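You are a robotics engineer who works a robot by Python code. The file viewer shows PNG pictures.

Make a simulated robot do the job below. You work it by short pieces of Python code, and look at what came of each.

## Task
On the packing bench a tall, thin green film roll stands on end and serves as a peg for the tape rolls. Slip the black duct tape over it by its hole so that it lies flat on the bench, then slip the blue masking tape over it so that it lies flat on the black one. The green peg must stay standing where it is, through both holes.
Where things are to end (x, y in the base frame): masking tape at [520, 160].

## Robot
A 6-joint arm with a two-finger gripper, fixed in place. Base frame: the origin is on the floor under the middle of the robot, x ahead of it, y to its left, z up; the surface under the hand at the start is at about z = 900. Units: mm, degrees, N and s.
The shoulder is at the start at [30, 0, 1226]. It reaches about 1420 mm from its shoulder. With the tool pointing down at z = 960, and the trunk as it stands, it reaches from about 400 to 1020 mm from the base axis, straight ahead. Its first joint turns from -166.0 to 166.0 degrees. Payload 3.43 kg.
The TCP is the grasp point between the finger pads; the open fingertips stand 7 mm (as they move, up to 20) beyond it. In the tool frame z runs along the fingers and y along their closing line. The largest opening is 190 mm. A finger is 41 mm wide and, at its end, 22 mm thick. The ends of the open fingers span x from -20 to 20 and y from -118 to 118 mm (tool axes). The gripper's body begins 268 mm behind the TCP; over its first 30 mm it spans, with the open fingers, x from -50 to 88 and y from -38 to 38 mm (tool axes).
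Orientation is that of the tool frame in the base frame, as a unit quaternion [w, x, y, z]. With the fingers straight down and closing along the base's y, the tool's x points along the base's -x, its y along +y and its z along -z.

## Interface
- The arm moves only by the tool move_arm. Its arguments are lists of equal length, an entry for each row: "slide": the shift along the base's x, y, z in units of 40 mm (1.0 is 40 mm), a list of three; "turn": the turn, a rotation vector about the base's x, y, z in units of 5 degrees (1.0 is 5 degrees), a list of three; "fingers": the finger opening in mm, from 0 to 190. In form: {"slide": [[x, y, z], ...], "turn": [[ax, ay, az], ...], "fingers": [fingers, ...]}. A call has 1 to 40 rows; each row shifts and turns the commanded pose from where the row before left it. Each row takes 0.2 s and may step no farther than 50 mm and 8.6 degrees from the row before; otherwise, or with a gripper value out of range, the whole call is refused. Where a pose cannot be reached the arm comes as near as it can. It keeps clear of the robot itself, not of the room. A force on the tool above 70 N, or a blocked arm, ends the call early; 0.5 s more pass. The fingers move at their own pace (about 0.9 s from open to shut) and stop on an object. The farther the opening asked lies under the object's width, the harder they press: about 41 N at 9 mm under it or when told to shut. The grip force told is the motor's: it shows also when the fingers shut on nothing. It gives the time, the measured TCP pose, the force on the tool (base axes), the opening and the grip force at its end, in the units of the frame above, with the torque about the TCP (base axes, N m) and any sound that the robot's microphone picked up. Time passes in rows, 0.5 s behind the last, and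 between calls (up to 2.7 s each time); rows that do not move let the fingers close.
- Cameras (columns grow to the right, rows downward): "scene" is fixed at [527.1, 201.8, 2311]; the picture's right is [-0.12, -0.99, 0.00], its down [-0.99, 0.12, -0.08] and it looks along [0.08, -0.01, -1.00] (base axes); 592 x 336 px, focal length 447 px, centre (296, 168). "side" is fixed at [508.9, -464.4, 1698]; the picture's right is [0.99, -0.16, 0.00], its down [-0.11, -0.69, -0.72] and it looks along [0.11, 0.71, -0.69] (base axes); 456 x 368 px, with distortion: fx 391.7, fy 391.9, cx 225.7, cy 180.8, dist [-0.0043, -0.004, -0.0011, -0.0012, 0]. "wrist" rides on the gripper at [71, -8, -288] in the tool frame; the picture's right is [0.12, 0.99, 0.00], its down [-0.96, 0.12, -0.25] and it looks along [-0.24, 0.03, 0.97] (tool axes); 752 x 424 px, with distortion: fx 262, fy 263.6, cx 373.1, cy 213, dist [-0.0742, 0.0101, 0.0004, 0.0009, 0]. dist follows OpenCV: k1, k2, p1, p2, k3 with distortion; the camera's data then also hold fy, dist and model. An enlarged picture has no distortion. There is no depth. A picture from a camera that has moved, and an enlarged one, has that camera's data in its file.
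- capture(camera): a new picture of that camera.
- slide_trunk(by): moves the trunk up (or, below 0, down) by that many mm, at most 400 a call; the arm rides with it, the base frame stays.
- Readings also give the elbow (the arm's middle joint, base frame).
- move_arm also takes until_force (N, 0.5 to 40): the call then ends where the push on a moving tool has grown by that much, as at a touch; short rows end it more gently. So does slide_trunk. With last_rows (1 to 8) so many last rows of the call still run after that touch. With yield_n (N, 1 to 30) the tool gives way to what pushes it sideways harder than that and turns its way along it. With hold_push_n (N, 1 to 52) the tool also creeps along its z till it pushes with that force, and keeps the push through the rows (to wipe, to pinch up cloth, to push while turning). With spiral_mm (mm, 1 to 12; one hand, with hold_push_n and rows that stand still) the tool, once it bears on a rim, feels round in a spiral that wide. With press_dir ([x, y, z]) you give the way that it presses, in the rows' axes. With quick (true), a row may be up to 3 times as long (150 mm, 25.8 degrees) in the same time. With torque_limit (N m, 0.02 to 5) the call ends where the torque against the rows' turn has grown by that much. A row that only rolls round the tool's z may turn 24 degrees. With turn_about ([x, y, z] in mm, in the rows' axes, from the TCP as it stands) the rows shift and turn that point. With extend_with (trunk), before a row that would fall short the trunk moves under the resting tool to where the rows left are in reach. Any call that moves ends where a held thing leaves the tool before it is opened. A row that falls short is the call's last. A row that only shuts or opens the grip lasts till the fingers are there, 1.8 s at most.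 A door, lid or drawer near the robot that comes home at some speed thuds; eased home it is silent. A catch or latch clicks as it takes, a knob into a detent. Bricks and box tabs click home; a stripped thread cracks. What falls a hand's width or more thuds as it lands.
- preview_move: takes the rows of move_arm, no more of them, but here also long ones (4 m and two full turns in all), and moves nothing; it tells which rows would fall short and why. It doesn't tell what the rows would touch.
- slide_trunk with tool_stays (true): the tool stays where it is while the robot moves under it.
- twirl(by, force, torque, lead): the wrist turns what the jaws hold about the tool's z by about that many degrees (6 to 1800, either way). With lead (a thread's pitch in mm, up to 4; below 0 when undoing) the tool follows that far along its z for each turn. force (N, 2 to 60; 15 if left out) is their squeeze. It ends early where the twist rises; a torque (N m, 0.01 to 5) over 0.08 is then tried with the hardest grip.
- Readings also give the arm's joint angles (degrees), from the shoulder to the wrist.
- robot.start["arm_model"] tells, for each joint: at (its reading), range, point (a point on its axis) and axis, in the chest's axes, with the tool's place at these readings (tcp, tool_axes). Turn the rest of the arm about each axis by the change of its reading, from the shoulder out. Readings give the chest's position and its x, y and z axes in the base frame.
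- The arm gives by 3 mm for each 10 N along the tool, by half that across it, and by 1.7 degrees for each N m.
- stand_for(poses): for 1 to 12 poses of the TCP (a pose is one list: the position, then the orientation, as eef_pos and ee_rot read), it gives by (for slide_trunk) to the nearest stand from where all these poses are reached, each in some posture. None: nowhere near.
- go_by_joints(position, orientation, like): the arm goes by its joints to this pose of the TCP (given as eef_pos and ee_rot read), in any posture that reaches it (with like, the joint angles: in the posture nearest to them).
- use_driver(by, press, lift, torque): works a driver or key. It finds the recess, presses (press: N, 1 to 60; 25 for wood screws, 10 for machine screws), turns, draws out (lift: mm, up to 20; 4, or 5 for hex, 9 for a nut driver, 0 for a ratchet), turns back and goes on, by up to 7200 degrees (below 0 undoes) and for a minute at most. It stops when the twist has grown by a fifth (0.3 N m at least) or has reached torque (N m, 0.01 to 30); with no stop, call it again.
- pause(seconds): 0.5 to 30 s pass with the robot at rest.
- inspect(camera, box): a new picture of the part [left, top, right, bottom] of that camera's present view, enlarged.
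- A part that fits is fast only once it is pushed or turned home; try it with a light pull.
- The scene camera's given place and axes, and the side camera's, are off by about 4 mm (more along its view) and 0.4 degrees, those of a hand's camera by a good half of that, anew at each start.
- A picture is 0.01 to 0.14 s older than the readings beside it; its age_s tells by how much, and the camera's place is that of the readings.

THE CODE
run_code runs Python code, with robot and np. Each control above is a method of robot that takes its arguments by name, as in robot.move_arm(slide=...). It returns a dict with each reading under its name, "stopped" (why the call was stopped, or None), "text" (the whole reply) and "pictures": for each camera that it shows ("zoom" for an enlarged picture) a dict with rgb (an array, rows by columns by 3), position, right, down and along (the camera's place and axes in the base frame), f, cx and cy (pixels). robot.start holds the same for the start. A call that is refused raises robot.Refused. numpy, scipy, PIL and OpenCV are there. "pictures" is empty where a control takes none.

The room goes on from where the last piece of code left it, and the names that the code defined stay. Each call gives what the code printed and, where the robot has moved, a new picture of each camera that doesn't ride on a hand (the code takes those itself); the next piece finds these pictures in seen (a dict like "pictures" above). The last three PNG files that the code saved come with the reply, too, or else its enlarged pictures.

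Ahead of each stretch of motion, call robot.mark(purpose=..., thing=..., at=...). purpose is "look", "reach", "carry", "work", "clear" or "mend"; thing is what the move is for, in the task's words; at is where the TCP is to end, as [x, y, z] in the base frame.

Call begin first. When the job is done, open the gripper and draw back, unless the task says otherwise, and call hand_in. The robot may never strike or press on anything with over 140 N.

Request:
begin()

```text
The code runs in /workdir/runs/start0.
time_s: 0.0
eef_pos: [760.5, 129.4, 1178.7]
ee_rot: [0.0, 0.0, 1.0, 0.0]
wrist_force: [0.4, 0.3, -0.1]
ft_torque: [0.01, -0.02, 0.02]
grip_width: 189.9
finger_force: 0.0
joint angles: [-10.0, 29.6, 0.0, 80.2, 0.0, 70.2, 10.0]
elbow: [347.1, 54.4, 1698.1]
trunk travel left (down, up): [-203.0, 237.0]
chest position: [0.3, -0.4, 1224.4]
chest axes: [[1.0, -0.0001, -0.0009], [0.0001, 1.0, 0.0], [0.0009, 0.0, 1.0]]
at 0 s; pictures: scene, side
```

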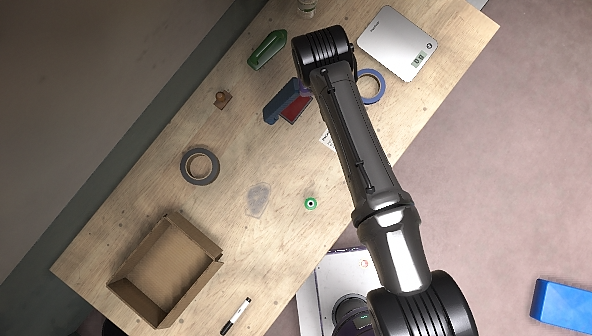

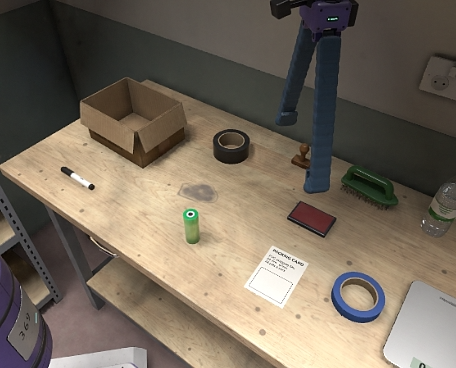

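```python
print(robot.start.keys())
print(robot.start['arm_model'])
from PIL import Image
for k,p in robot.start['pictures'].items():
    print(k,{a:b for a,b in p.items() if a!='rgb'})
Z={}
Z['s_peg']=robot.inspect(camera='scene',box=[285,180,335,228])
Z['s_blk']=robot.inspect(camera='scene',box=[170,138,230,194])
Z['s_blu']=robot.inspect(camera='scene',box=[338,58,398,114])
for k,r in Z.items():
    p=r['pictures']['zoom']; print(k,p['rgb'].shape,{a:b for a,b in p.items() if a!='rgb'})
```

```text
dict_keys(['stopped', 'text', 'time_s', 'eef_pos', 'ee_rot', 'wrist_force', 'ft_torque', 'grip_width', 'finger_force', 'joint angles', 'elbow', 'trunk travel left (down, up)', 'chest position', 'chest axes', 'pictures', 'arm_model'])
{'at': [-9.98, 29.65, 0.0, 80.17, 0.0, 70.18, 9.98], 'range': [[-164.0, 164.0], [-84.0, 118.0], [0.0, 0.0], [2.0, 147.0], [-164.0, 164.0], [-115.0, 115.0], [-172.0, 172.0]], 'point': [[29.1, 0.0, -176.5], [28.9, 0.0, 1.5], [112.1, 14.6, 150.2], [344.7, 55.6, 474.9], [487.2, 80.7, 470.7], [758.2, 128.4, 371.8], [758.3, 128.4, 301.8]], 'axis': [[0.0009, 0.0, -1.0], [-0.1734, 0.9849, -0.0001], [0.0, 0.0, 0.0], [-0.1734, 0.9849, -0.0001], [0.9268, 0.1631, -0.3383], [-0.1734, 0.9848, -0.0002], [0.001, 0.0, -1.0]], 'slides': [False, False, False, False, False, False, False], 'tcp': [758.6, 128.4, -43.2], 'tool_axes': [[-1.0, -0.0001, -0.001], [-0.0001, 1.0, 0.0], [0.001, 0.0, -1.0]]}
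scene {'position': array([ 527.1,  201.8, 2311. ]), 'right': array([-0.1199, -0.9928,  0.    ]), 'down': array([-0.9894,  0.1195, -0.0823]), 'along': array([ 0.0817, -0.0099, -0.9966]), 'f': 446.7, 'cx': 296.0, 'cy': 168.0, 'age_s': 0.096}
wrist {'position': array([ 691.2,  121.2, 1465.6]), 'right': array([-1.177e-01,  9.931e-01,  8.000e-04]), 'down': array([0.9621, 0.1139, 0.2477]), 'along': array([ 0.2458,  0.03  , -0.9689]), 'f': 262.0, 'cx': 373.1, 'cy': 213.0, 'fy': 263.6, 'dist': array([-0.0742,  0.0101,  0.0004,  0.0009,  0.    ]), 'model': 'radial', 'age_s': 0.05}
side {'position': array([ 508.9, -464.4, 1698. ]), 'right': array([ 0.9874, -0.1584,  0.    ]), 'down': array([-0.11  , -0.6856, -0.7196]), 'along': array([ 0.114 ,  0.7105, -0.6944]), 'f': 391.7, 'cx': 225.7, 'cy': 180.8, 'fy': 391.9, 'dist': array([-0.0043, -0.004 , -0.0011, -0.0012,  0.    ]), 'model': 'radial', 'age_s': 0.073}
s_peg (336, 592, 3) {'position': array([ 527.1,  201.8, 2311. ]), 'right': array([-0.1199, -0.9928,  0.    ]), 'down': array([-0.9894,  0.1195, -0.0823]), 'along': array([ 0.0817, -0.0099, -0.9966]), 'f': 3126.7, 'cx': 198.0, 'cy': -84.0, 'age_s': 0.096}
s_blk (336, 592, 3) {'position': array([ 527.1,  201.8, 2311. ]), 'right': array([-0.1199, -0.9928,  0.    ]), 'down': array([-0.9894,  0.1195, -0.0823]), 'along': array([ 0.0817, -0.0099, -0.9966]), 'f': 2680.0, 'cx': 872.0, 'cy': 180.0, 'age_s': 0.096}
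s_blu (336, 592, 3) {'position': array([ 527.1,  201.8, 2311. ]), 'right': array([-0.1199, -0.9928,  0.    ]), 'down': array([-0.9894,  0.1195, -0.0823]), 'along': array([ 0.0817, -0.0099, -0.9966]), 'f': 2680.0, 'cx': -136.0, 'cy': 660.0, 'age_s': 0.096}
at 0 s; pictures: 002_zoom.png, 003_zoom.png, 004_zoom.png
```

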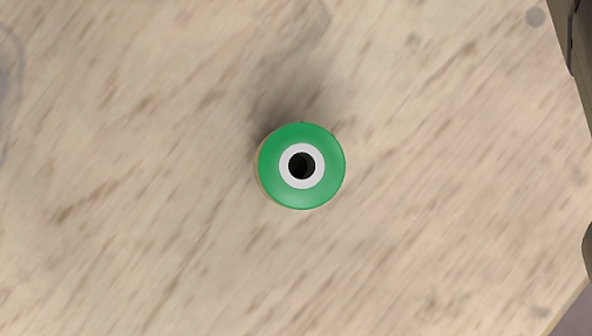

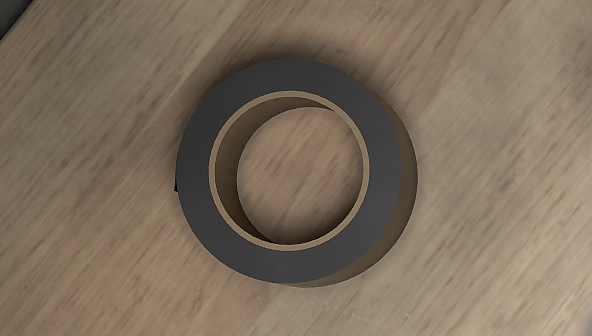

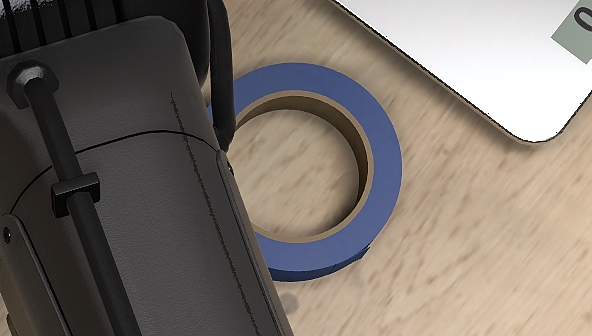

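```python
Z['d_peg']=robot.inspect(camera='side',box=[162,200,222,250])
Z['d_blk']=robot.inspect(camera='side',box=[198,120,264,172])
Z['d_blu']=robot.inspect(camera='side',box=[320,266,396,328])
for k in ['d_peg','d_blk','d_blu']:
    p=Z[k]['pictures']['zoom']; print(k,p['rgb'].shape,{a:b for a,b in p.items() if a!='rgb'})
```

```text
d_peg (373, 456, 3) {'position': array([ 508.9, -464.4, 1698. ]), 'right': array([ 0.9874, -0.1584,  0.    ]), 'down': array([-0.11  , -0.6856, -0.7196]), 'along': array([ 0.114 ,  0.7105, -0.6944]), 'f': 2916.3, 'cx': 478.9, 'cy': -143.0, 'age_s': 0.073}
d_blk (373, 456, 3) {'position': array([ 508.9, -464.4, 1698. ]), 'right': array([ 0.9874, -0.1584,  0.    ]), 'down': array([-0.11  , -0.6856, -0.7196]), 'along': array([ 0.114 ,  0.7105, -0.6944]), 'f': 2705.2, 'cx': 191.4, 'cy': 426.4, 'age_s': 0.073}
d_blu (373, 456, 3) {'position': array([ 508.9, -464.4, 1698. ]), 'right': array([ 0.9874, -0.1584,  0.    ]), 'down': array([-0.11  , -0.6856, -0.7196]), 'along': array([ 0.114 ,  0.7105, -0.6944]), 'f': 2331.5, 'cx': -562.6, 'cy': -507.6, 'age_s': 0.073}
at 0 s; pictures: 005_zoom.png, 006_zoom.png, 007_zoom.png
```

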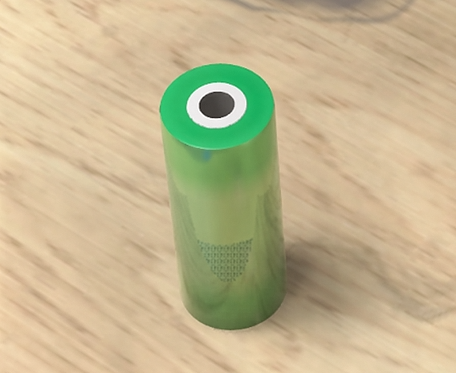

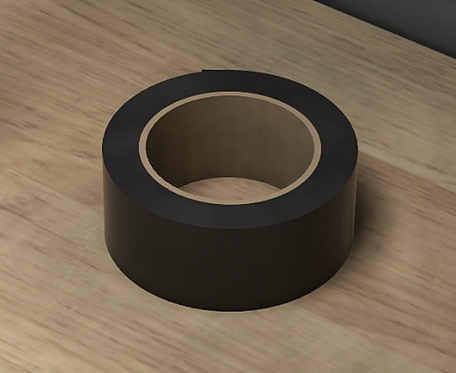

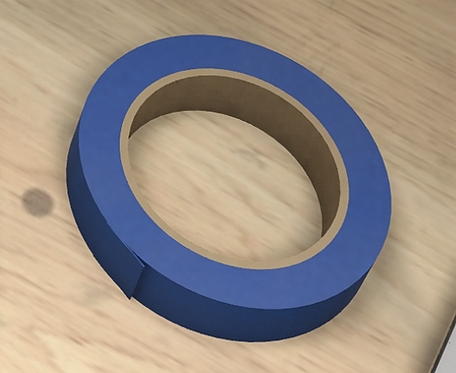

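```python
W0=robot.capture(camera='wrist')['pictures']['wrist']
Image.fromarray(W0['rgb']).resize((1504,848),Image.LANCZOS).save('w0.png')
```

```text
at 0 s; pictures: w0.png
```

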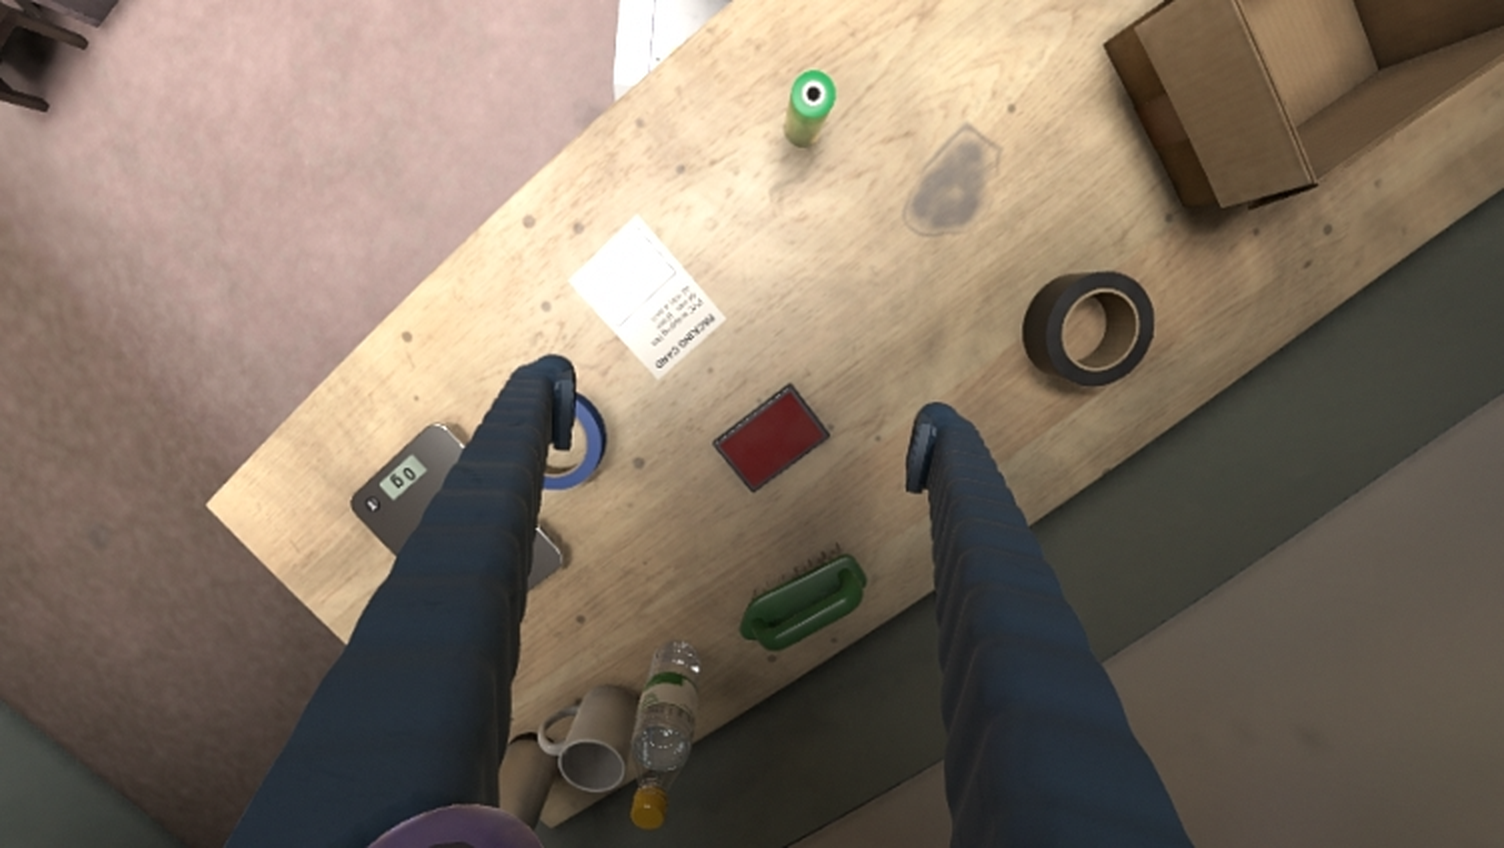

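```python
import cv2
Z['w_peg']=robot.inspect(camera='wrist',box=[365,25,445,85])
Z['w_blk']=robot.inspect(camera='wrist',box=[495,125,595,205])
Z['w_blu']=robot.inspect(camera='wrist',box=[240,185,330,255])
P={k:v['pictures']['zoom'] for k,v in Z.items()}
def ray(p,u,v):
    if 'dist' in p and p['dist'] is not None:
        K=np.array([[p['f'],0,p['cx']],[0,p.get('fy',p['f']),p['cy']],[0,0,1]])
        x,y=cv2.undistortPoints(np.array([[[u,v]]],float),K,np.array(p['dist'],float))[0,0]
    else:
        x,y=(u-p['cx'])/p['f'],(v-p['cy'])/p['f']
    d=p['along']+x*p['right']+y*p['down']
    return np.array(p['position'],float),d/np.linalg.norm(d)
def onz(p,u,v,z):
    o,d=ray(p,u,v); return o+d*(z-o[2])/d[2]
def proj(p,X):
    X=np.atleast_2d(X)-p['position']
    c=np.stack([X@p['right'],X@p['down'],X@p['along']],1)
    if 'dist' in p and p['dist'] is not None:
        K=np.array([[p['f'],0,p['cx']],[0,p.get('fy',p['f']),p['cy']],[0,0,1]])
        return cv2.projectPoints(c,np.zeros(3),np.zeros(3),K,np.array(p['dist'],float))[0][:,0]
    return np.stack([p['cx']+p['f']*c[:,0]/c[:,2],p['cy']+p['f']*c[:,1]/c[:,2]],1)
def tri(obs):
    A=np.zeros((3,3));b=np.zeros(3);R=[]
    for p,u,v in obs:
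        o,d=ray(p,u,v);M=np.eye(3)-np.outer(d,d);A+=M;b+=M@o;R.append((o,M))
    X=np.linalg.solve(A,b)
    return X,[round(float(np.linalg.norm(M@(X-o))),1) for o,M in R]
print('peg top',tri([(P['s_peg'],301.5,165.5),(P['d_peg'],217,104.5)]))
print('blk top',tri([(P['s_blk'],289,171),(P['d_blk'],230,147)]))
print('blu top',tri([(P['s_blu'],295,167),(P['d_blu'],234,168)]))
```

```text
peg top (array([524.66614542, 158.14332123, 992.3723766 ]), [0.8, 0.8])
blk top (array([679.18673255, 484.25043164, 942.93206572]), [0.5, 0.5])
blu top (array([872.4865474 , -69.47995241, 918.5699435 ]), [1.4, 1.4])
at 0 s; pictures: 009_zoom.png, 010_zoom.png, 011_zoom.png
```

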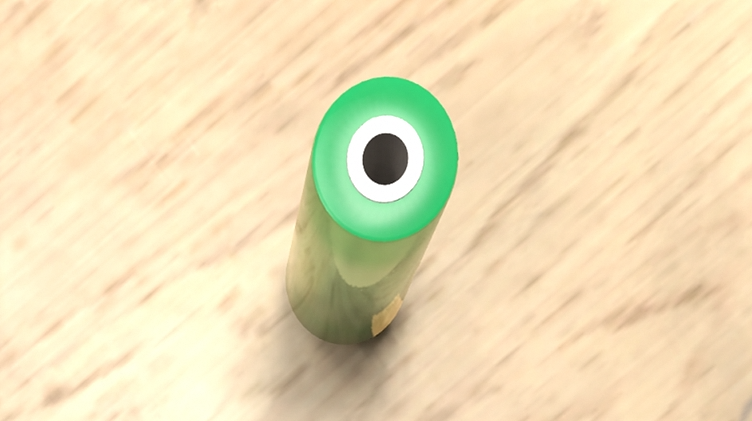

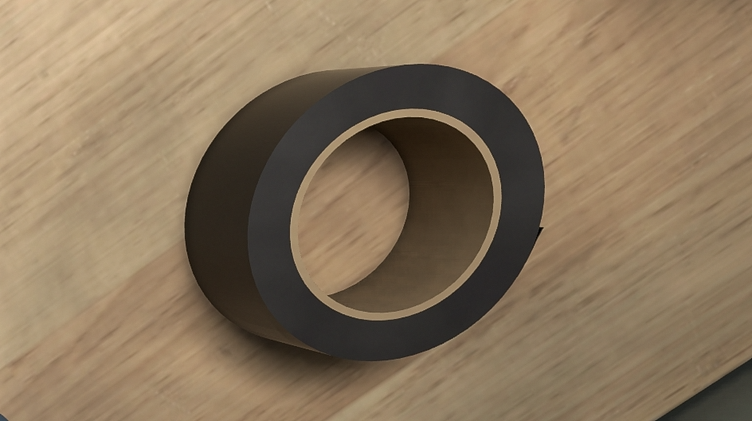

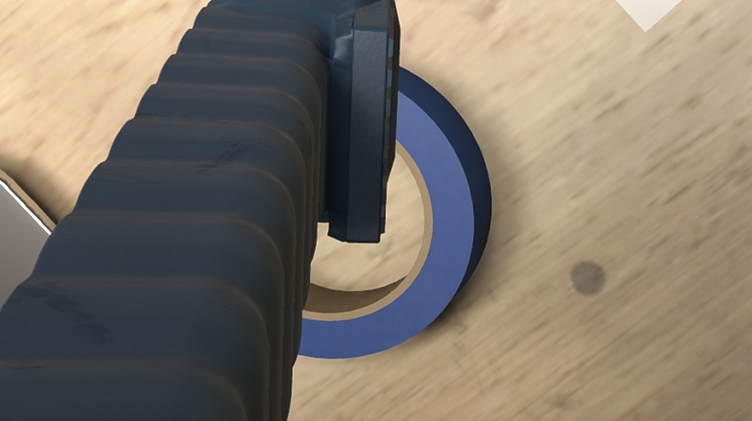

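```python
from scipy.optimize import least_squares
print('peg top3',tri([(P['s_peg'],301.5,165.5),(P['d_peg'],217,104.5),(P['w_peg'],385.5,159)]))
print('peg top d,w',tri([(P['d_peg'],217,104.5),(P['w_peg'],385.5,159)]))
print('blk top3',tri([(P['s_blk'],289,171),(P['d_blk'],230,147),(P['w_blk'],395.5,214.5)]))
def circ(p,pts,z):
    Q=np.array([onz(p,u,v,z)[:2] for u,v in pts])
    r=least_squares(lambda c:np.linalg.norm(Q-c[:2],axis=1)-c[2],[*Q.mean(0),40])
    return np.round([r.x[0],r.x[1],2*r.x[2],np.abs(r.fun).max()],1)
for z in (940,945,950):
    print(z,'blk s',circ(P['s_blk'],[(176,170),(289,59),(403,171),(289,283)],z),'d',circ(P['d_blk'],[(102,147),(230,70),(358,149),(230,228)],z),'w',circ(P['w_blk'],[(248,238),(420,64),(545,187),(370,361)],z))
for z in (890,895,900):
    print(z,'blk bottom d',circ(P['d_blk'],[(105,237),(230,312),(353,240),(150,292),(310,292)],z),'peg bottom',circ(P['d_peg'],[(182,292),(234,329),(286,288),(205,322)],z),circ(P['w_peg'],[(286,280),(350,345),(310,330),(390,328)],z),'blue',circ(P['d_blu'],[(66,175),(260,342),(190,329),(330,327),(90,250)],z))
for z in (915,920,925):
    print(z,'blu s',circ(P['s_blu'],[(295,63),(402,167),(295,271),(370,92),(370,240)],z),'d',circ(P['d_blu'],[(78,137),(195,35),(391,200),(275,308)],z),'w',circ(P['w_blu'],[(400,91),(474,215),(335,358),(440,313)],z))
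print('hole blk',circ(P['s_blk'],[(215,171),(289,97),(364,171),(289,244)],945),'hole blu',circ(P['d_blu'],[(128,145),(210,75),(340,195),(260,261)],920))
print('peg',circ(P['s_peg'],[(258,166),(301,122),(345,166),(301,209)],995))
```

```text
peg top3 (array([524.87310241, 158.09138568, 992.05344551]), [0.6, 1.1, 0.5])
peg top d,w (array([524.49474694, 158.19154458, 991.74901051]), [0.8, 0.8])
blk top3 (array([679.939705  , 484.57323284, 942.20201156]), [0.3, 1.2, 1.3])
940 blk s [6.802e+02 4.845e+02 1.160e+02 3.000e-01] d [6.794e+02 4.884e+02 1.154e+02 1.000e-01] w [682.  486.2 116.7   0. ]
945 blk s [6.796e+02 4.835e+02 1.156e+02 3.000e-01] d [6.783e+02 4.821e+02 1.146e+02 1.000e-01] w [682.1 482.8 115.6   0. ]
950 blk s [6.790e+02 4.825e+02 1.152e+02 3.000e-01] d [6.772e+02 4.758e+02 1.138e+02 1.000e-01] w [682.2 479.3 114.5   0. ]
890 blk bottom d [6.798e+02 4.903e+02 1.156e+02 5.000e-01] peg bottom [5.240e+02 1.644e+02 3.600e+01 3.000e-01] [5.220e+02 1.596e+02 3.970e+01 1.000e-01] blue [ 8.750e+02 -6.520e+01  1.169e+02  4.000e-01]
895 blk bottom d [6.788e+02 4.844e+02 1.149e+02 5.000e-01] peg bottom [5.239e+02 1.605e+02 3.580e+01 3.000e-01] [5.235e+02 1.593e+02 3.930e+01 1.000e-01] blue [ 8.727e+02 -6.770e+01  1.162e+02  4.000e-01]
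900 blk bottom d [6.777e+02 4.785e+02 1.142e+02 5.000e-01] peg bottom [5.238e+02 1.566e+02 3.550e+01 3.000e-01] [5.249e+02 1.590e+02 3.900e+01 1.000e-01] blue [ 8.705e+02 -7.020e+01  1.155e+02  4.000e-01]
915 blu s [ 8.752e+02 -7.120e+01  1.124e+02  6.000e-01] d [ 8.727e+02 -6.630e+01  1.128e+02  2.000e-01] w [873.5 -74.9 113.7   0. ]
920 blu s [ 8.74e+02 -7.02e+01  1.12e+02  6.00e-01] d [ 8.704e+02 -6.880e+01  1.120e+02  2.000e-01] w [871.8 -73.1 112.7   0. ]
925 blu s [ 8.727e+02 -6.920e+01  1.116e+02  6.000e-01] d [ 8.681e+02 -7.140e+01  1.113e+02  2.000e-01] w [870.2 -71.3 111.7   0. ]
hole blk [6.797e+02 4.835e+02 7.590e+01 2.000e-01] hole blu [870.6 -68.8  76.2   0. ]
peg [525.5 158.2  36.4   0. ]
at 0 s; pictures: none, as the robot has not moved
```

```python
a=robot.inspect(camera='side',box=[240,0,380,200])
b=robot.inspect(camera='side',box=[262,90,316,134])
c=robot.inspect(camera='wrist',box=[250,150,510,280])
Pf=c['pictures']['zoom']
def rows(d,turn,n): return dict(slide=[list(np.array(d)/40/n)]*n,turn=[[0,0,turn/5/n]]*n,fingers=[150]*n)
pts=[(760.5,129.4,1178.7,0),(680,484,1020,25),(680,484,925,25),(680,484,1060,25),(525,158,1060,10),(525,158,925,10),(525,158,1060,10),(872,-70,1000,-30),(872,-70,915,-30)]
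D=np.diff(np.array(pts),axis=0)
print(robot.preview_move(slide=(D[:,:3]/40).tolist(),turn=[[0,0,t/5] for t in D[:,3]],fingers=[150]*len(D))['text'])
for n,uv in dict(stamp=(222,100),box=(222,262),box2=(175,210),edge1=(50,268),edge2=(268,0),scale=(407,82),scale2=(357,42)).items(): print(n,onz(robot.start['pictures']['scene'],*uv,900).round())
```

```text
every row is in reach
stamp [889. 397. 900.]
box [379. 452. 900.]
box2 [557. 581. 900.]
edge1 [425. 985. 900.]
edge2 [1201.  213.  900.]
scale [ 876. -200.  900.]
scale2 [1026.  -58.  900.]
at 0 s; pictures: scene, side, 012_zoom.png, 013_zoom.png, 014_zoom.png
```

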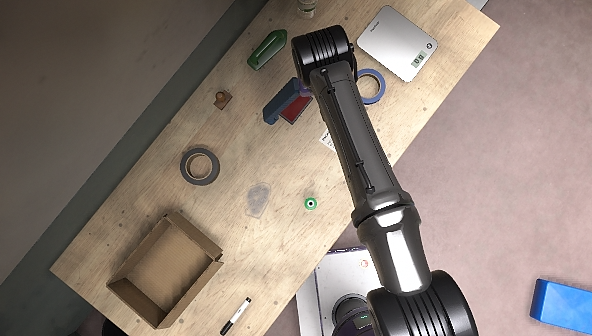

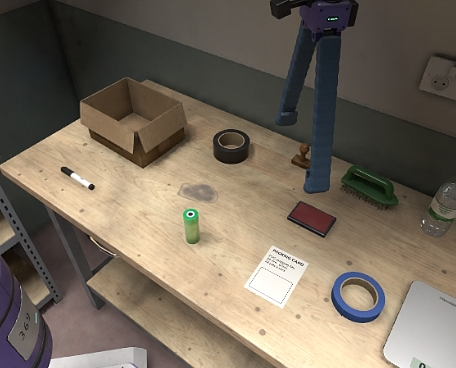

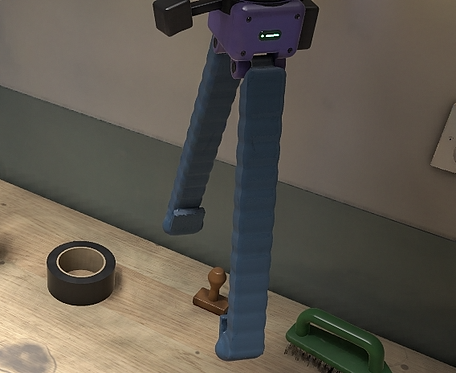

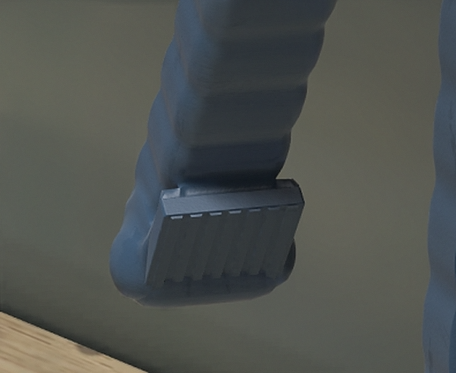

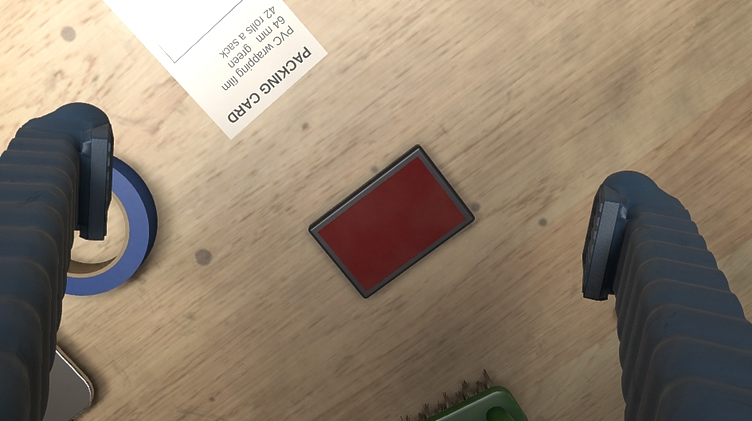

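```python
Pb=b['pictures']['zoom']
e=robot.inspect(camera='wrist',box=[435,192,495,256]); Pe=e['pictures']['zoom']
tcp=np.array(robot.start['eef_pos'])
for n,s,w in [('top -x',(165,217),(604,201)),('top +x',(303,204),(585,297)),('bot -x',(147,286),(599,187)),('bot +x',(283,275),(583,268))]:
    X,r=tri([(Pb,*s),(Pf,*w)]); print(n,(X-tcp).round(1),r)
f_=robot.inspect(camera='side',box=[290,156,344,200])
```

```text
top -x [-17.6  87.9  30.6] [1.7, 1.7]
top +x [19.  87.9 30.9] [1.6, 1.6]
bot -x [-17.6  94.8   4. ] [1.9, 1.9]
bot +x [17.8 94.9  3.5] [0.3, 0.3]
at 0 s; pictures: 017_zoom.png, 018_zoom.png
```

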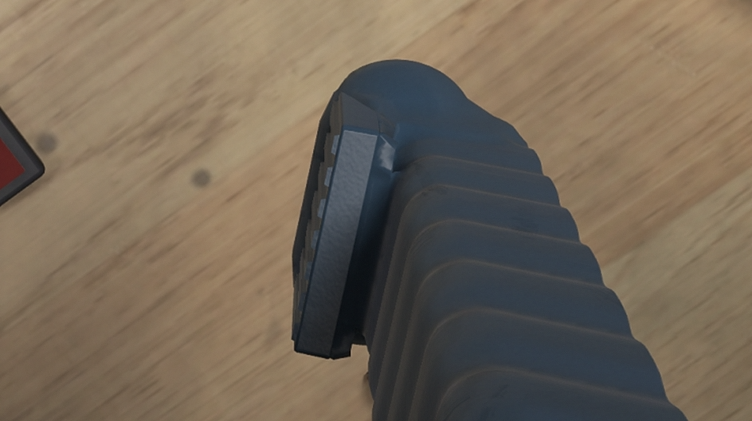

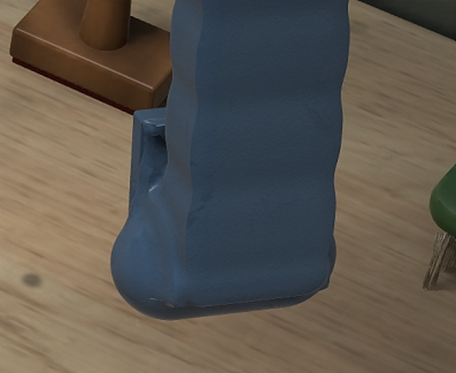

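```python
from scipy.spatial.transform import Rotation as Rot
state=dict(pos=np.array(robot.start['eef_pos'],float),yaw=0.0,fing=190.0)
def show(r):
    print({k:r[k] for k in ['stopped','time_s','eef_pos','ee_rot','wrist_force','ft_torque','grip_width','finger_force']})
    for l in r['text'].splitlines():
        if 'sound' in l or 'heard' in l: print(l)
def plan(way,yaw=None,fing=None,vmax=44,acc=14,blend=50,fin=0.85):
    pts=[state['pos']]+[np.array(w,float) for w in way]
    path=[pts[0]]
    for i in range(1,len(pts)-1):
        a,b_,c_=pts[i-1],pts[i],pts[i+1]
        bl=blend[i-1] if isinstance(blend,(list,tuple)) else blend
        la,lc=np.linalg.norm(a-b_),np.linalg.norm(c_-b_)
        p0=b_+(a-b_)/la*min(bl,la*(1 if i==1 else .5)); p2=b_+(c_-b_)/lc*min(bl,lc*(1 if i==len(pts)-2 else .5))
        for t in np.linspace(0,1,25): path.append((1-t)**2*p0+2*t*(1-t)*b_+t*t*p2)
    path.append(pts[-1]); path=np.array(path)
    s=np.r_[0,np.cumsum(np.linalg.norm(np.diff(path,axis=0),axis=1))]; L=s[-1]
    n=1
    while True:
        k=np.arange(n); v=np.minimum(vmax,acc*np.minimum(k+.7,n-k-.3))
        if v.sum()>=L: break
        n+=1
    S=np.r_[0,np.cumsum(v)]*L/v.sum()
    Q=np.stack([np.interp(S,s,path[:,j]) for j in range(3)],1)
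    yaw=state['yaw'] if yaw is None else yaw; fing=state['fing'] if fing is None else fing
    u=np.clip(S/L/fin,0,1)
    Y=state['yaw']+(yaw-state['yaw'])*u
    F=state['fing']+(fing-state['fing'])*u
    return dict(slide=(np.diff(Q,axis=0)/40).tolist(),turn=[[0,0,float(t)/5] for t in np.diff(Y)],fingers=[float(x) for x in F[1:]]),yaw,fing
def go(way,yaw=None,fing=None,extra={},**kw):
    R,yaw,fing=plan(way,yaw,fing,**kw)
    r=robot.move_arm(**R,**extra)
    state.update(pos=np.array(r['eef_pos'] if r['stopped'] else way[-1],float),yaw=yaw,fing=fing)
    show(r); return r
robot.mark(purpose='reach',thing='black duct tape',at=[680,484,922])
r=go([(680,484,1060),(680,484,985)],yaw=25,fing=150,blend=75)
W1=robot.capture(camera='wrist')['pictures']['wrist']
Image.fromarray(W1['rgb']).resize((1504,848),Image.LANCZOS).save('w1.png')
```

```text
{'stopped': None, 'time_s': 3.8, 'eef_pos': [677.9, 485.5, 987.8], 'ee_rot': [-0.001, -0.216, 0.976, -0.001], 'wrist_force': [-0.8, 0.2, 0.0], 'ft_torque': [0.0, -0.05, 0.01], 'grip_width': 150.3, 'finger_force': 0.1}
at 4 s; pictures: scene, side, w1.png
```

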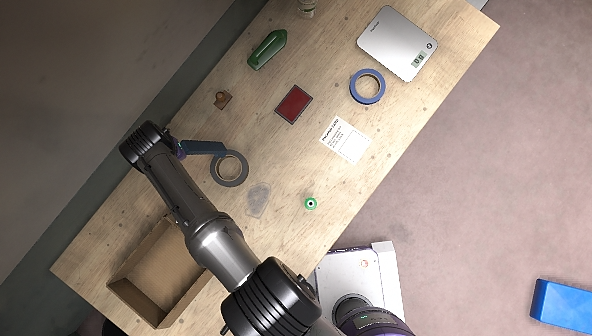

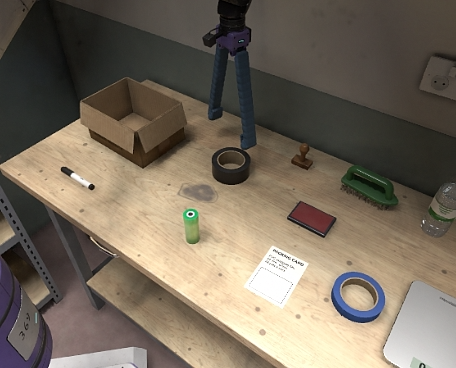

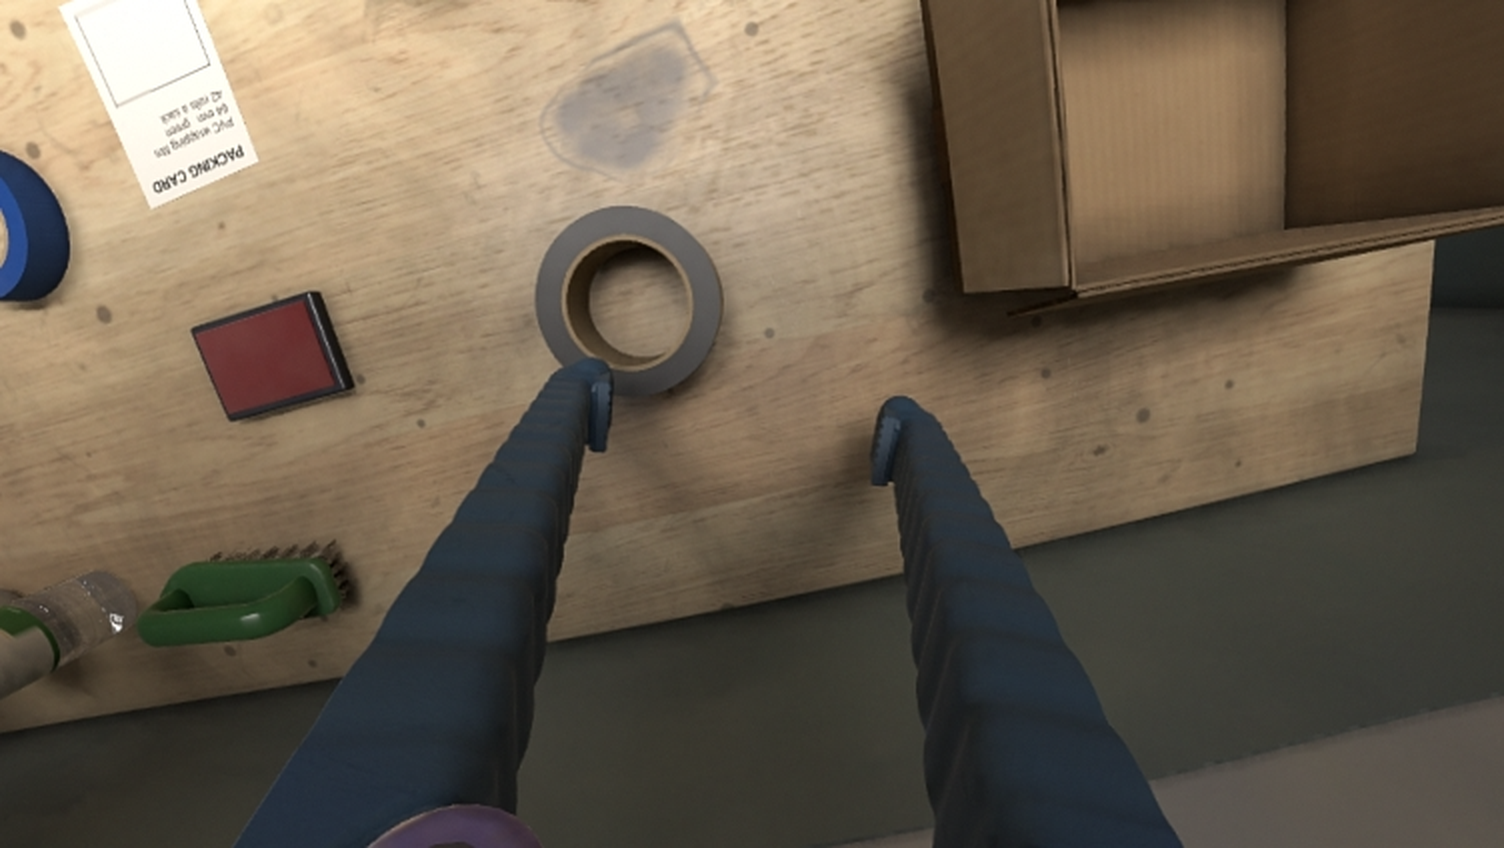

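```python
print(r['text'])
def zoom(cam,box): 
    q=robot.inspect(camera=cam,box=box); return q['pictures']['zoom']
P['s2']=zoom('scene',[200,140,260,196])
P['d2']=zoom('side',[198,139,264,191])
P['w2']=zoom('wrist',[250,92,380,210])
q=robot.capture(camera='scene'); print(q['text'])
```

```text
time_s: 3.8
eef_pos: [677.9, 485.5, 987.8]
ee_rot: [-0.001, -0.216, 0.976, -0.001]
wrist_force: [-0.8, 0.2, 0.0]
ft_torque: [0.0, -0.05, 0.01]
grip_width: 150.3
finger_force: 0.1
joint angles: [-36.9, 43.8, 0.0, 80.0, -0.2, 56.2, 12.0]
elbow: [372.3, 255.8, 1605.8]
joints allow a turn about the tool's z of: [160.0, -180.0]
trunk travel left (down, up): [-203.0, 237.0]
chest position: [0.2, -0.4, 1224.4]
chest axes: [[1.0, -0.0001, -0.0008], [0.0001, 1.0, 0.0], [0.0008, 0.0, 1.0]]
taken
at 4 s; pictures: 022_zoom.png, 023_zoom.png, 024_zoom.png
```

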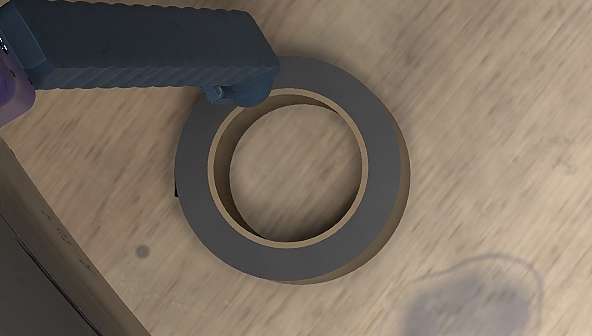

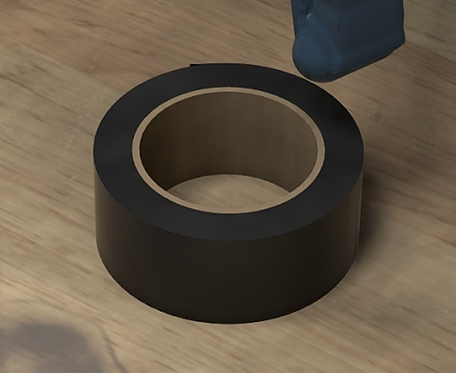

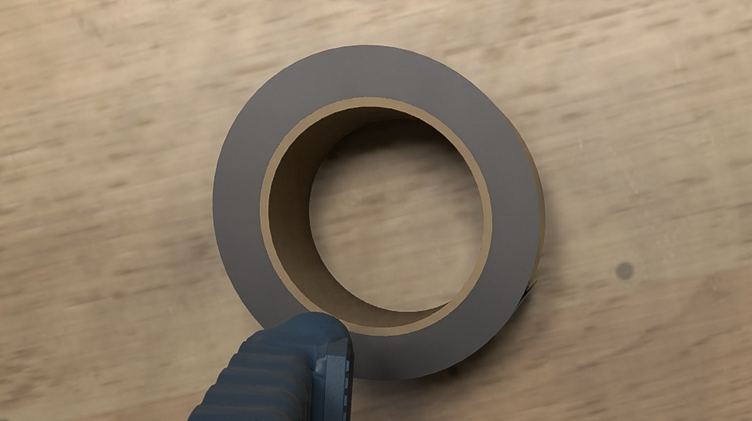

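```python
print(tri([(P['s2'],288,168),(P['d2'],228.5,150),(P['w2'],376,216.5)]))
for z in (940,943,946,949):
    print(z,'s',circ(P['s2'],[(174,168),(290,56),(401,168),(288,281)],z),'d',circ(P['d2'],[(93,150),(229,63),(364,152),(229,240)],z),'w',circ(P['w2'],[(212.5,203),(365,44.5),(539,222),(385,379)],z),'hole',circ(P['w2'],[(268,210),(370,106),(483,222),(382,327)],z))
P['s_peg2']=zoom('scene',[285,180,335,228]);P['s_blu2']=zoom('scene',[338,58,398,114])
print(W1['position'],P['w2']['position'])
```

```text
(array([662.4584263 , 390.14747635, 947.32304999]), [3.1, 1.2, 2.3])
940 s [6.643e+02 3.943e+02 1.162e+02 2.000e-01] d [6.633e+02 3.980e+02 1.156e+02 1.000e-01] w [6.638e+02 3.870e+02 1.170e+02 1.000e-01] hole [664.  387.   77.3   0. ]
943 s [6.640e+02 3.939e+02 1.160e+02 2.000e-01] d [6.627e+02 3.945e+02 1.151e+02 1.000e-01] w [6.634e+02 3.876e+02 1.160e+02 1.000e-01] hole [663.6 387.5  76.6   0. ]
946 s [6.637e+02 3.935e+02 1.157e+02 2.000e-01] d [6.621e+02 3.911e+02 1.147e+02 1.000e-01] w [6.630e+02 3.881e+02 1.149e+02 1.000e-01] hole [663.2 388.1  75.9   0. ]
949 s [6.634e+02 3.931e+02 1.154e+02 2.000e-01] d [6.615e+02 3.877e+02 1.142e+02 1.000e-01] w [6.626e+02 3.887e+02 1.139e+02 1.000e-01] hole [662.8 388.6  75.2   0. ]
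[ 618.5  447.9 1274.7] [ 618.5  447.9 1274.7]
at 4 s; pictures: 026_zoom.png, 027_zoom.png
```

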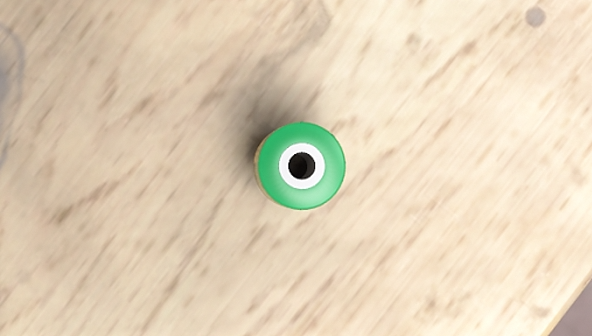

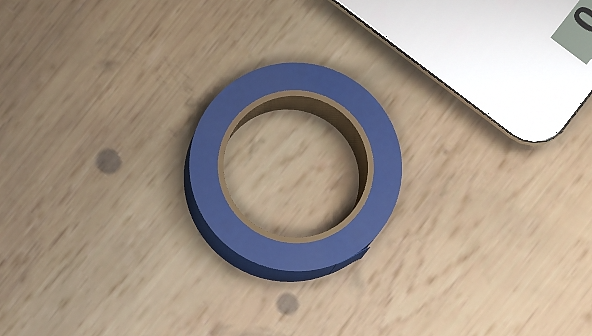

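```python
for uv in [(110,139),(104,236),(604,201),(585,297)]: print((onz(Pf,*uv,tcp[2]+30.7)-tcp).round(1))
robot.mark(purpose='reach',thing='black duct tape',at=[663,389,922])
r=go([(663.5,389,985),(663.5,389,972)],blend=25)
P['w3']=zoom('wrist',[280,110,470,250])
P['d3']=zoom('side',[190,110,274,195])
```

```text
[-17.7 -88.2  30.7]
[ 18.  -89.1  30.7]
[-16.   87.5  30.7]
[20.7 87.8 30.7]
{'stopped': None, 'time_s': 5.2, 'eef_pos': [662.9, 387.9, 974.3], 'ee_rot': [0.0, -0.216, 0.976, 0.0], 'wrist_force': [-0.1, -0.6, 0.1], 'ft_torque': [0.02, 0.02, -0.03], 'grip_width': 150.3, 'finger_force': 0.0}
at 5 s; pictures: scene, side, 029_zoom.png, 030_zoom.png
```

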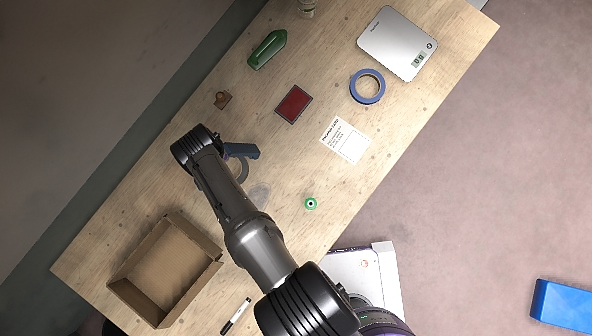

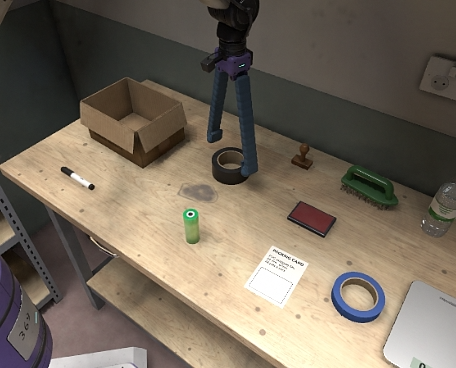

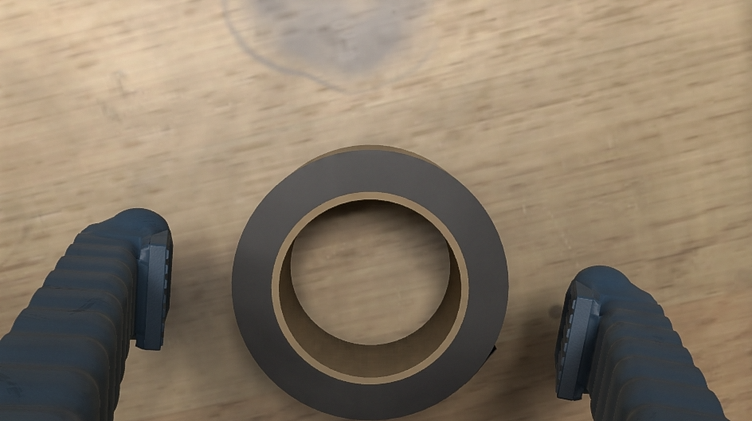

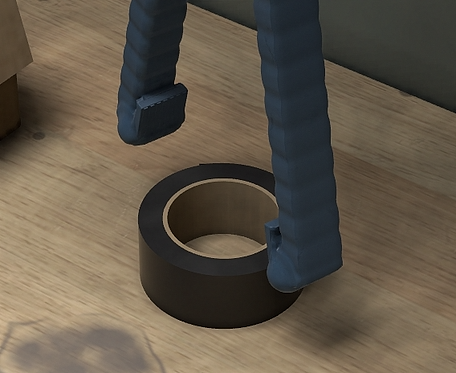

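```python
for z in (940,943,946,949):
    print(z,circ(P['w3'],[(232,287),(370,150),(508.5,287),(370,420)],z),circ(P['w3'],[(279,287),(370,199),(461,287),(370,378)],z))
print(tri([(P['w2'],376,216.5),(P['w3'],370,289)]))
for z in (892,895,898,901): print(z,circ(P['w3'],[(291,265),(450,265),(370,345)],z))
print(P['w3']['position'])
```

```text
940 [665.5 388.7 117.6   0. ] [6.656e+02 3.887e+02 7.770e+01 2.000e-01]
943 [664.9 388.4 116.5   0. ] [6.650e+02 3.883e+02 7.700e+01 2.000e-01]
946 [664.3 388.  115.4   0. ] [6.644e+02 3.880e+02 7.630e+01 2.000e-01]
949 [663.7 387.6 114.3   0. ] [6.638e+02 3.876e+02 7.560e+01 2.000e-01]
(array([662.85842504, 387.5534442 , 946.32538804]), [0.7, 0.7])
892 [665.4 388.8  77.2   0. ]
895 [664.9 388.5  76.5   0. ]
898 [664.4 388.2  75.9   0. ]
901 [663.9 387.9  75.3   0. ]
[ 602.6  349.8 1262.2]
at 5 s; pictures: none, as the robot has not moved
```

```python
R,_,_=plan([(663.8,388.6,920)],acc=9,vmax=20)
for f in (125,104,104):
    R['slide'].append([0,0,0]);R['turn'].append([0,0,0]);R['fingers'].append(f)
r=robot.move_arm(**R); show(r)
state.update(pos=np.array([663.8,388.6,920.]),fing=104)
g_blk=r
P['w4']=zoom('wrist',[280,130,470,280])
P['d4']=zoom('side',[190,125,274,200])
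```

```text
{'stopped': None, 'time_s': 7.6, 'eef_pos': [662.6, 387.4, 922.4], 'ee_rot': [-0.003, -0.216, 0.976, -0.001], 'wrist_force': [-1.4, 0.3, 8.4], 'ft_torque': [0.64, 0.44, 0.11], 'grip_width': 120.2, 'finger_force': 40.7}
at 8 s; pictures: scene, side, 033_zoom.png, 034_zoom.png
```

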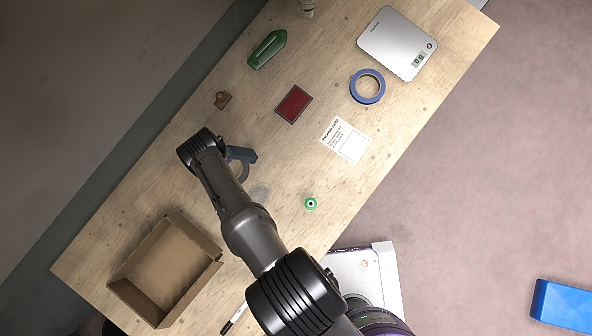

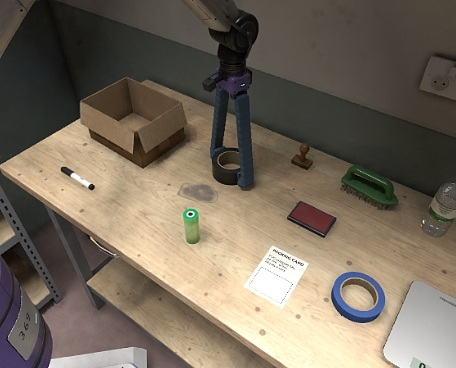

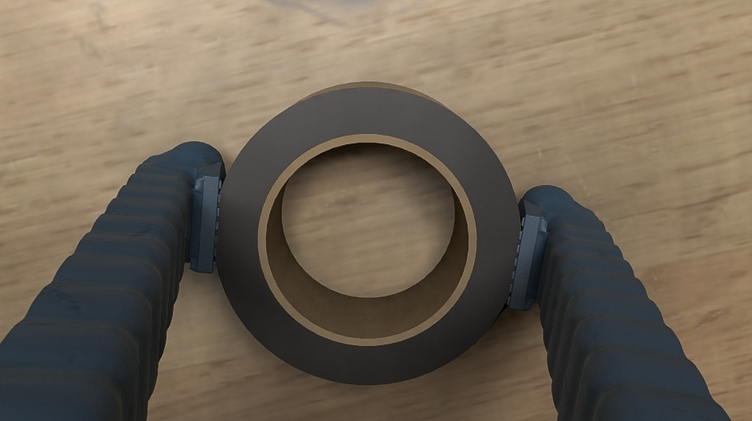

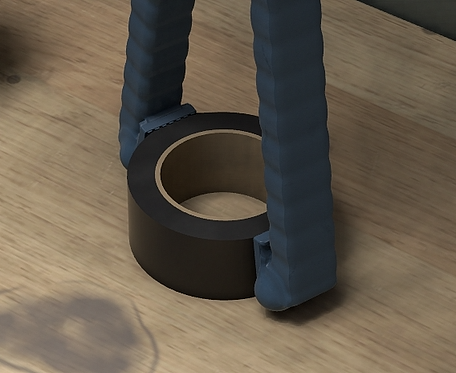

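```python
robot.mark(purpose='carry',thing='black duct tape',at=[524,158,922])
r=go([(663.8,388.6,1056),(524,158,1056),(524,158,1040)],yaw=5,blend=[100,25],vmax=40,acc=10)
P['w5']=zoom('wrist',[280,130,470,280])
P['d5']=zoom('side',[140,150,250,255])
```

```text
{'stopped': None, 'time_s': 10.9, 'eef_pos': [521.7, 158.3, 1041.7], 'ee_rot': [-0.001, -0.045, 0.999, -0.002], 'wrist_force': [-0.7, -0.5, -3.4], 'ft_torque': [0.01, 0.01, 0.02], 'grip_width': 120.2, 'finger_force': 40.3}
at 11 s; pictures: scene, side, 037_zoom.png, 038_zoom.png
```

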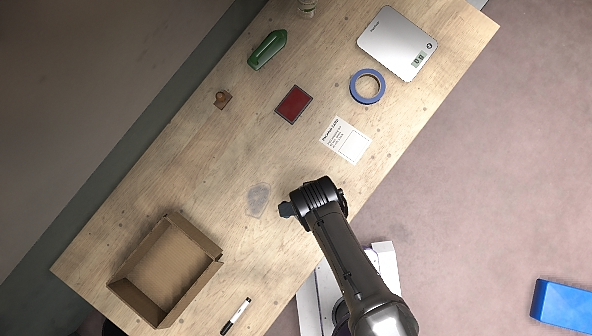

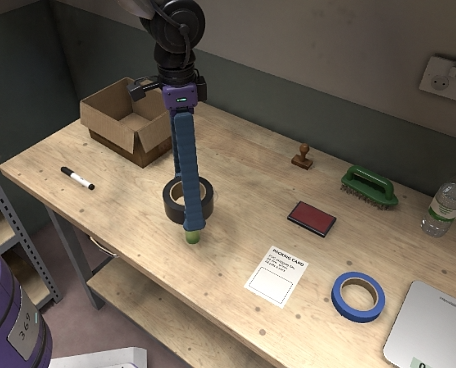

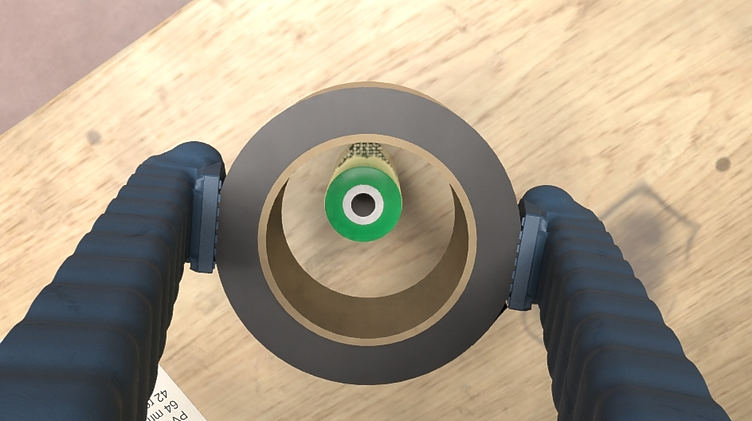

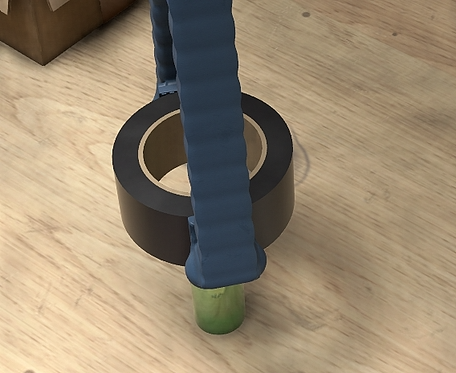

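```python
zt=946+1041.7-922.4
print('top',circ(P['w5'],[(266,241),(367,142),(468,241),(367,338)],zt))
print('bottom',circ(P['w5'],[(282,212),(455,212),(368,297)],zt-48))
for z in (992,996): print('peg',circ(P['w5'],[(325,204),(402,204),(363,242),(363,167)],z))
```

```text
top [5.238e+02 1.554e+02 7.630e+01 1.000e-01]
bottom [523.7 155.5  76.3   0. ]
peg [525.1 153.2  36.5   0. ]
peg [524.2 153.1  36.1   0. ]
at 11 s; pictures: none, as the robot has not moved
```

```python
r=go([(525,156.3,1015),(525,156.3,929)],blend=15,vmax=20,acc=6)
if not r['stopped']:
    r=go([(525,156.3,917)],vmax=2,acc=3,extra=dict(until_force=4))
print(r['text'])
P['w6']=zoom('wrist',[280,130,470,280])
P['d6']=zoom('side',[140,180,250,275])
```

```text
{'stopped': None, 'time_s': 12.9, 'eef_pos': [524.5, 154.8, 931.4], 'ee_rot': [0.0, -0.045, 0.999, -0.002], 'wrist_force': [0.4, 0.9, -3.3], 'ft_torque': [-0.01, 0.02, 0.0], 'grip_width': 120.2, 'finger_force': 40.6}
{'stopped': "stopped in row 6: the force on the tool changed by as much as was asked; the commanded pose now lies on the row's line, as far along as the tool got", 'time_s': 14.6, 'eef_pos': [524.0, 156.1, 922.8], 'ee_rot': [0.0, -0.045, 0.999, -0.001], 'wrist_force': [-0.2, -0.7, -1.3], 'ft_torque': [0.06, 0.0, -0.02], 'grip_width': 120.2, 'finger_force': 40.9}
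time_s: 14.6
eef_pos: [524.0, 156.1, 922.8]
ee_rot: [0.0, -0.045, 0.999, -0.001]
wrist_force: [-0.2, -0.7, -1.3]
ft_torque: [0.06, 0.0, -0.02]
grip_width: 120.2
finger_force: 40.9
joint angles: [-17.6, 27.2, 0.0, 128.6, -0.3, 24.3, 12.8]
elbow: [316.1, 90.4, 1713.3]
joints allow a turn about the tool's z of: [160.0, -180.0]
trunk travel left (down, up): [-203.0, 237.0]
chest position: [0.0, -0.4, 1224.4]
chest axes: [[1.0, 0.0, -0.0007], [0.0, 1.0, -0.0001], [0.0007, 0.0001, 1.0]]
stopped in row 6: the force on the tool changed by as much as was asked; the commanded pose now lies on the row's line, as far along as the tool got
at 15 s; pictures: scene, side, 042_zoom.png, 043_zoom.png
```

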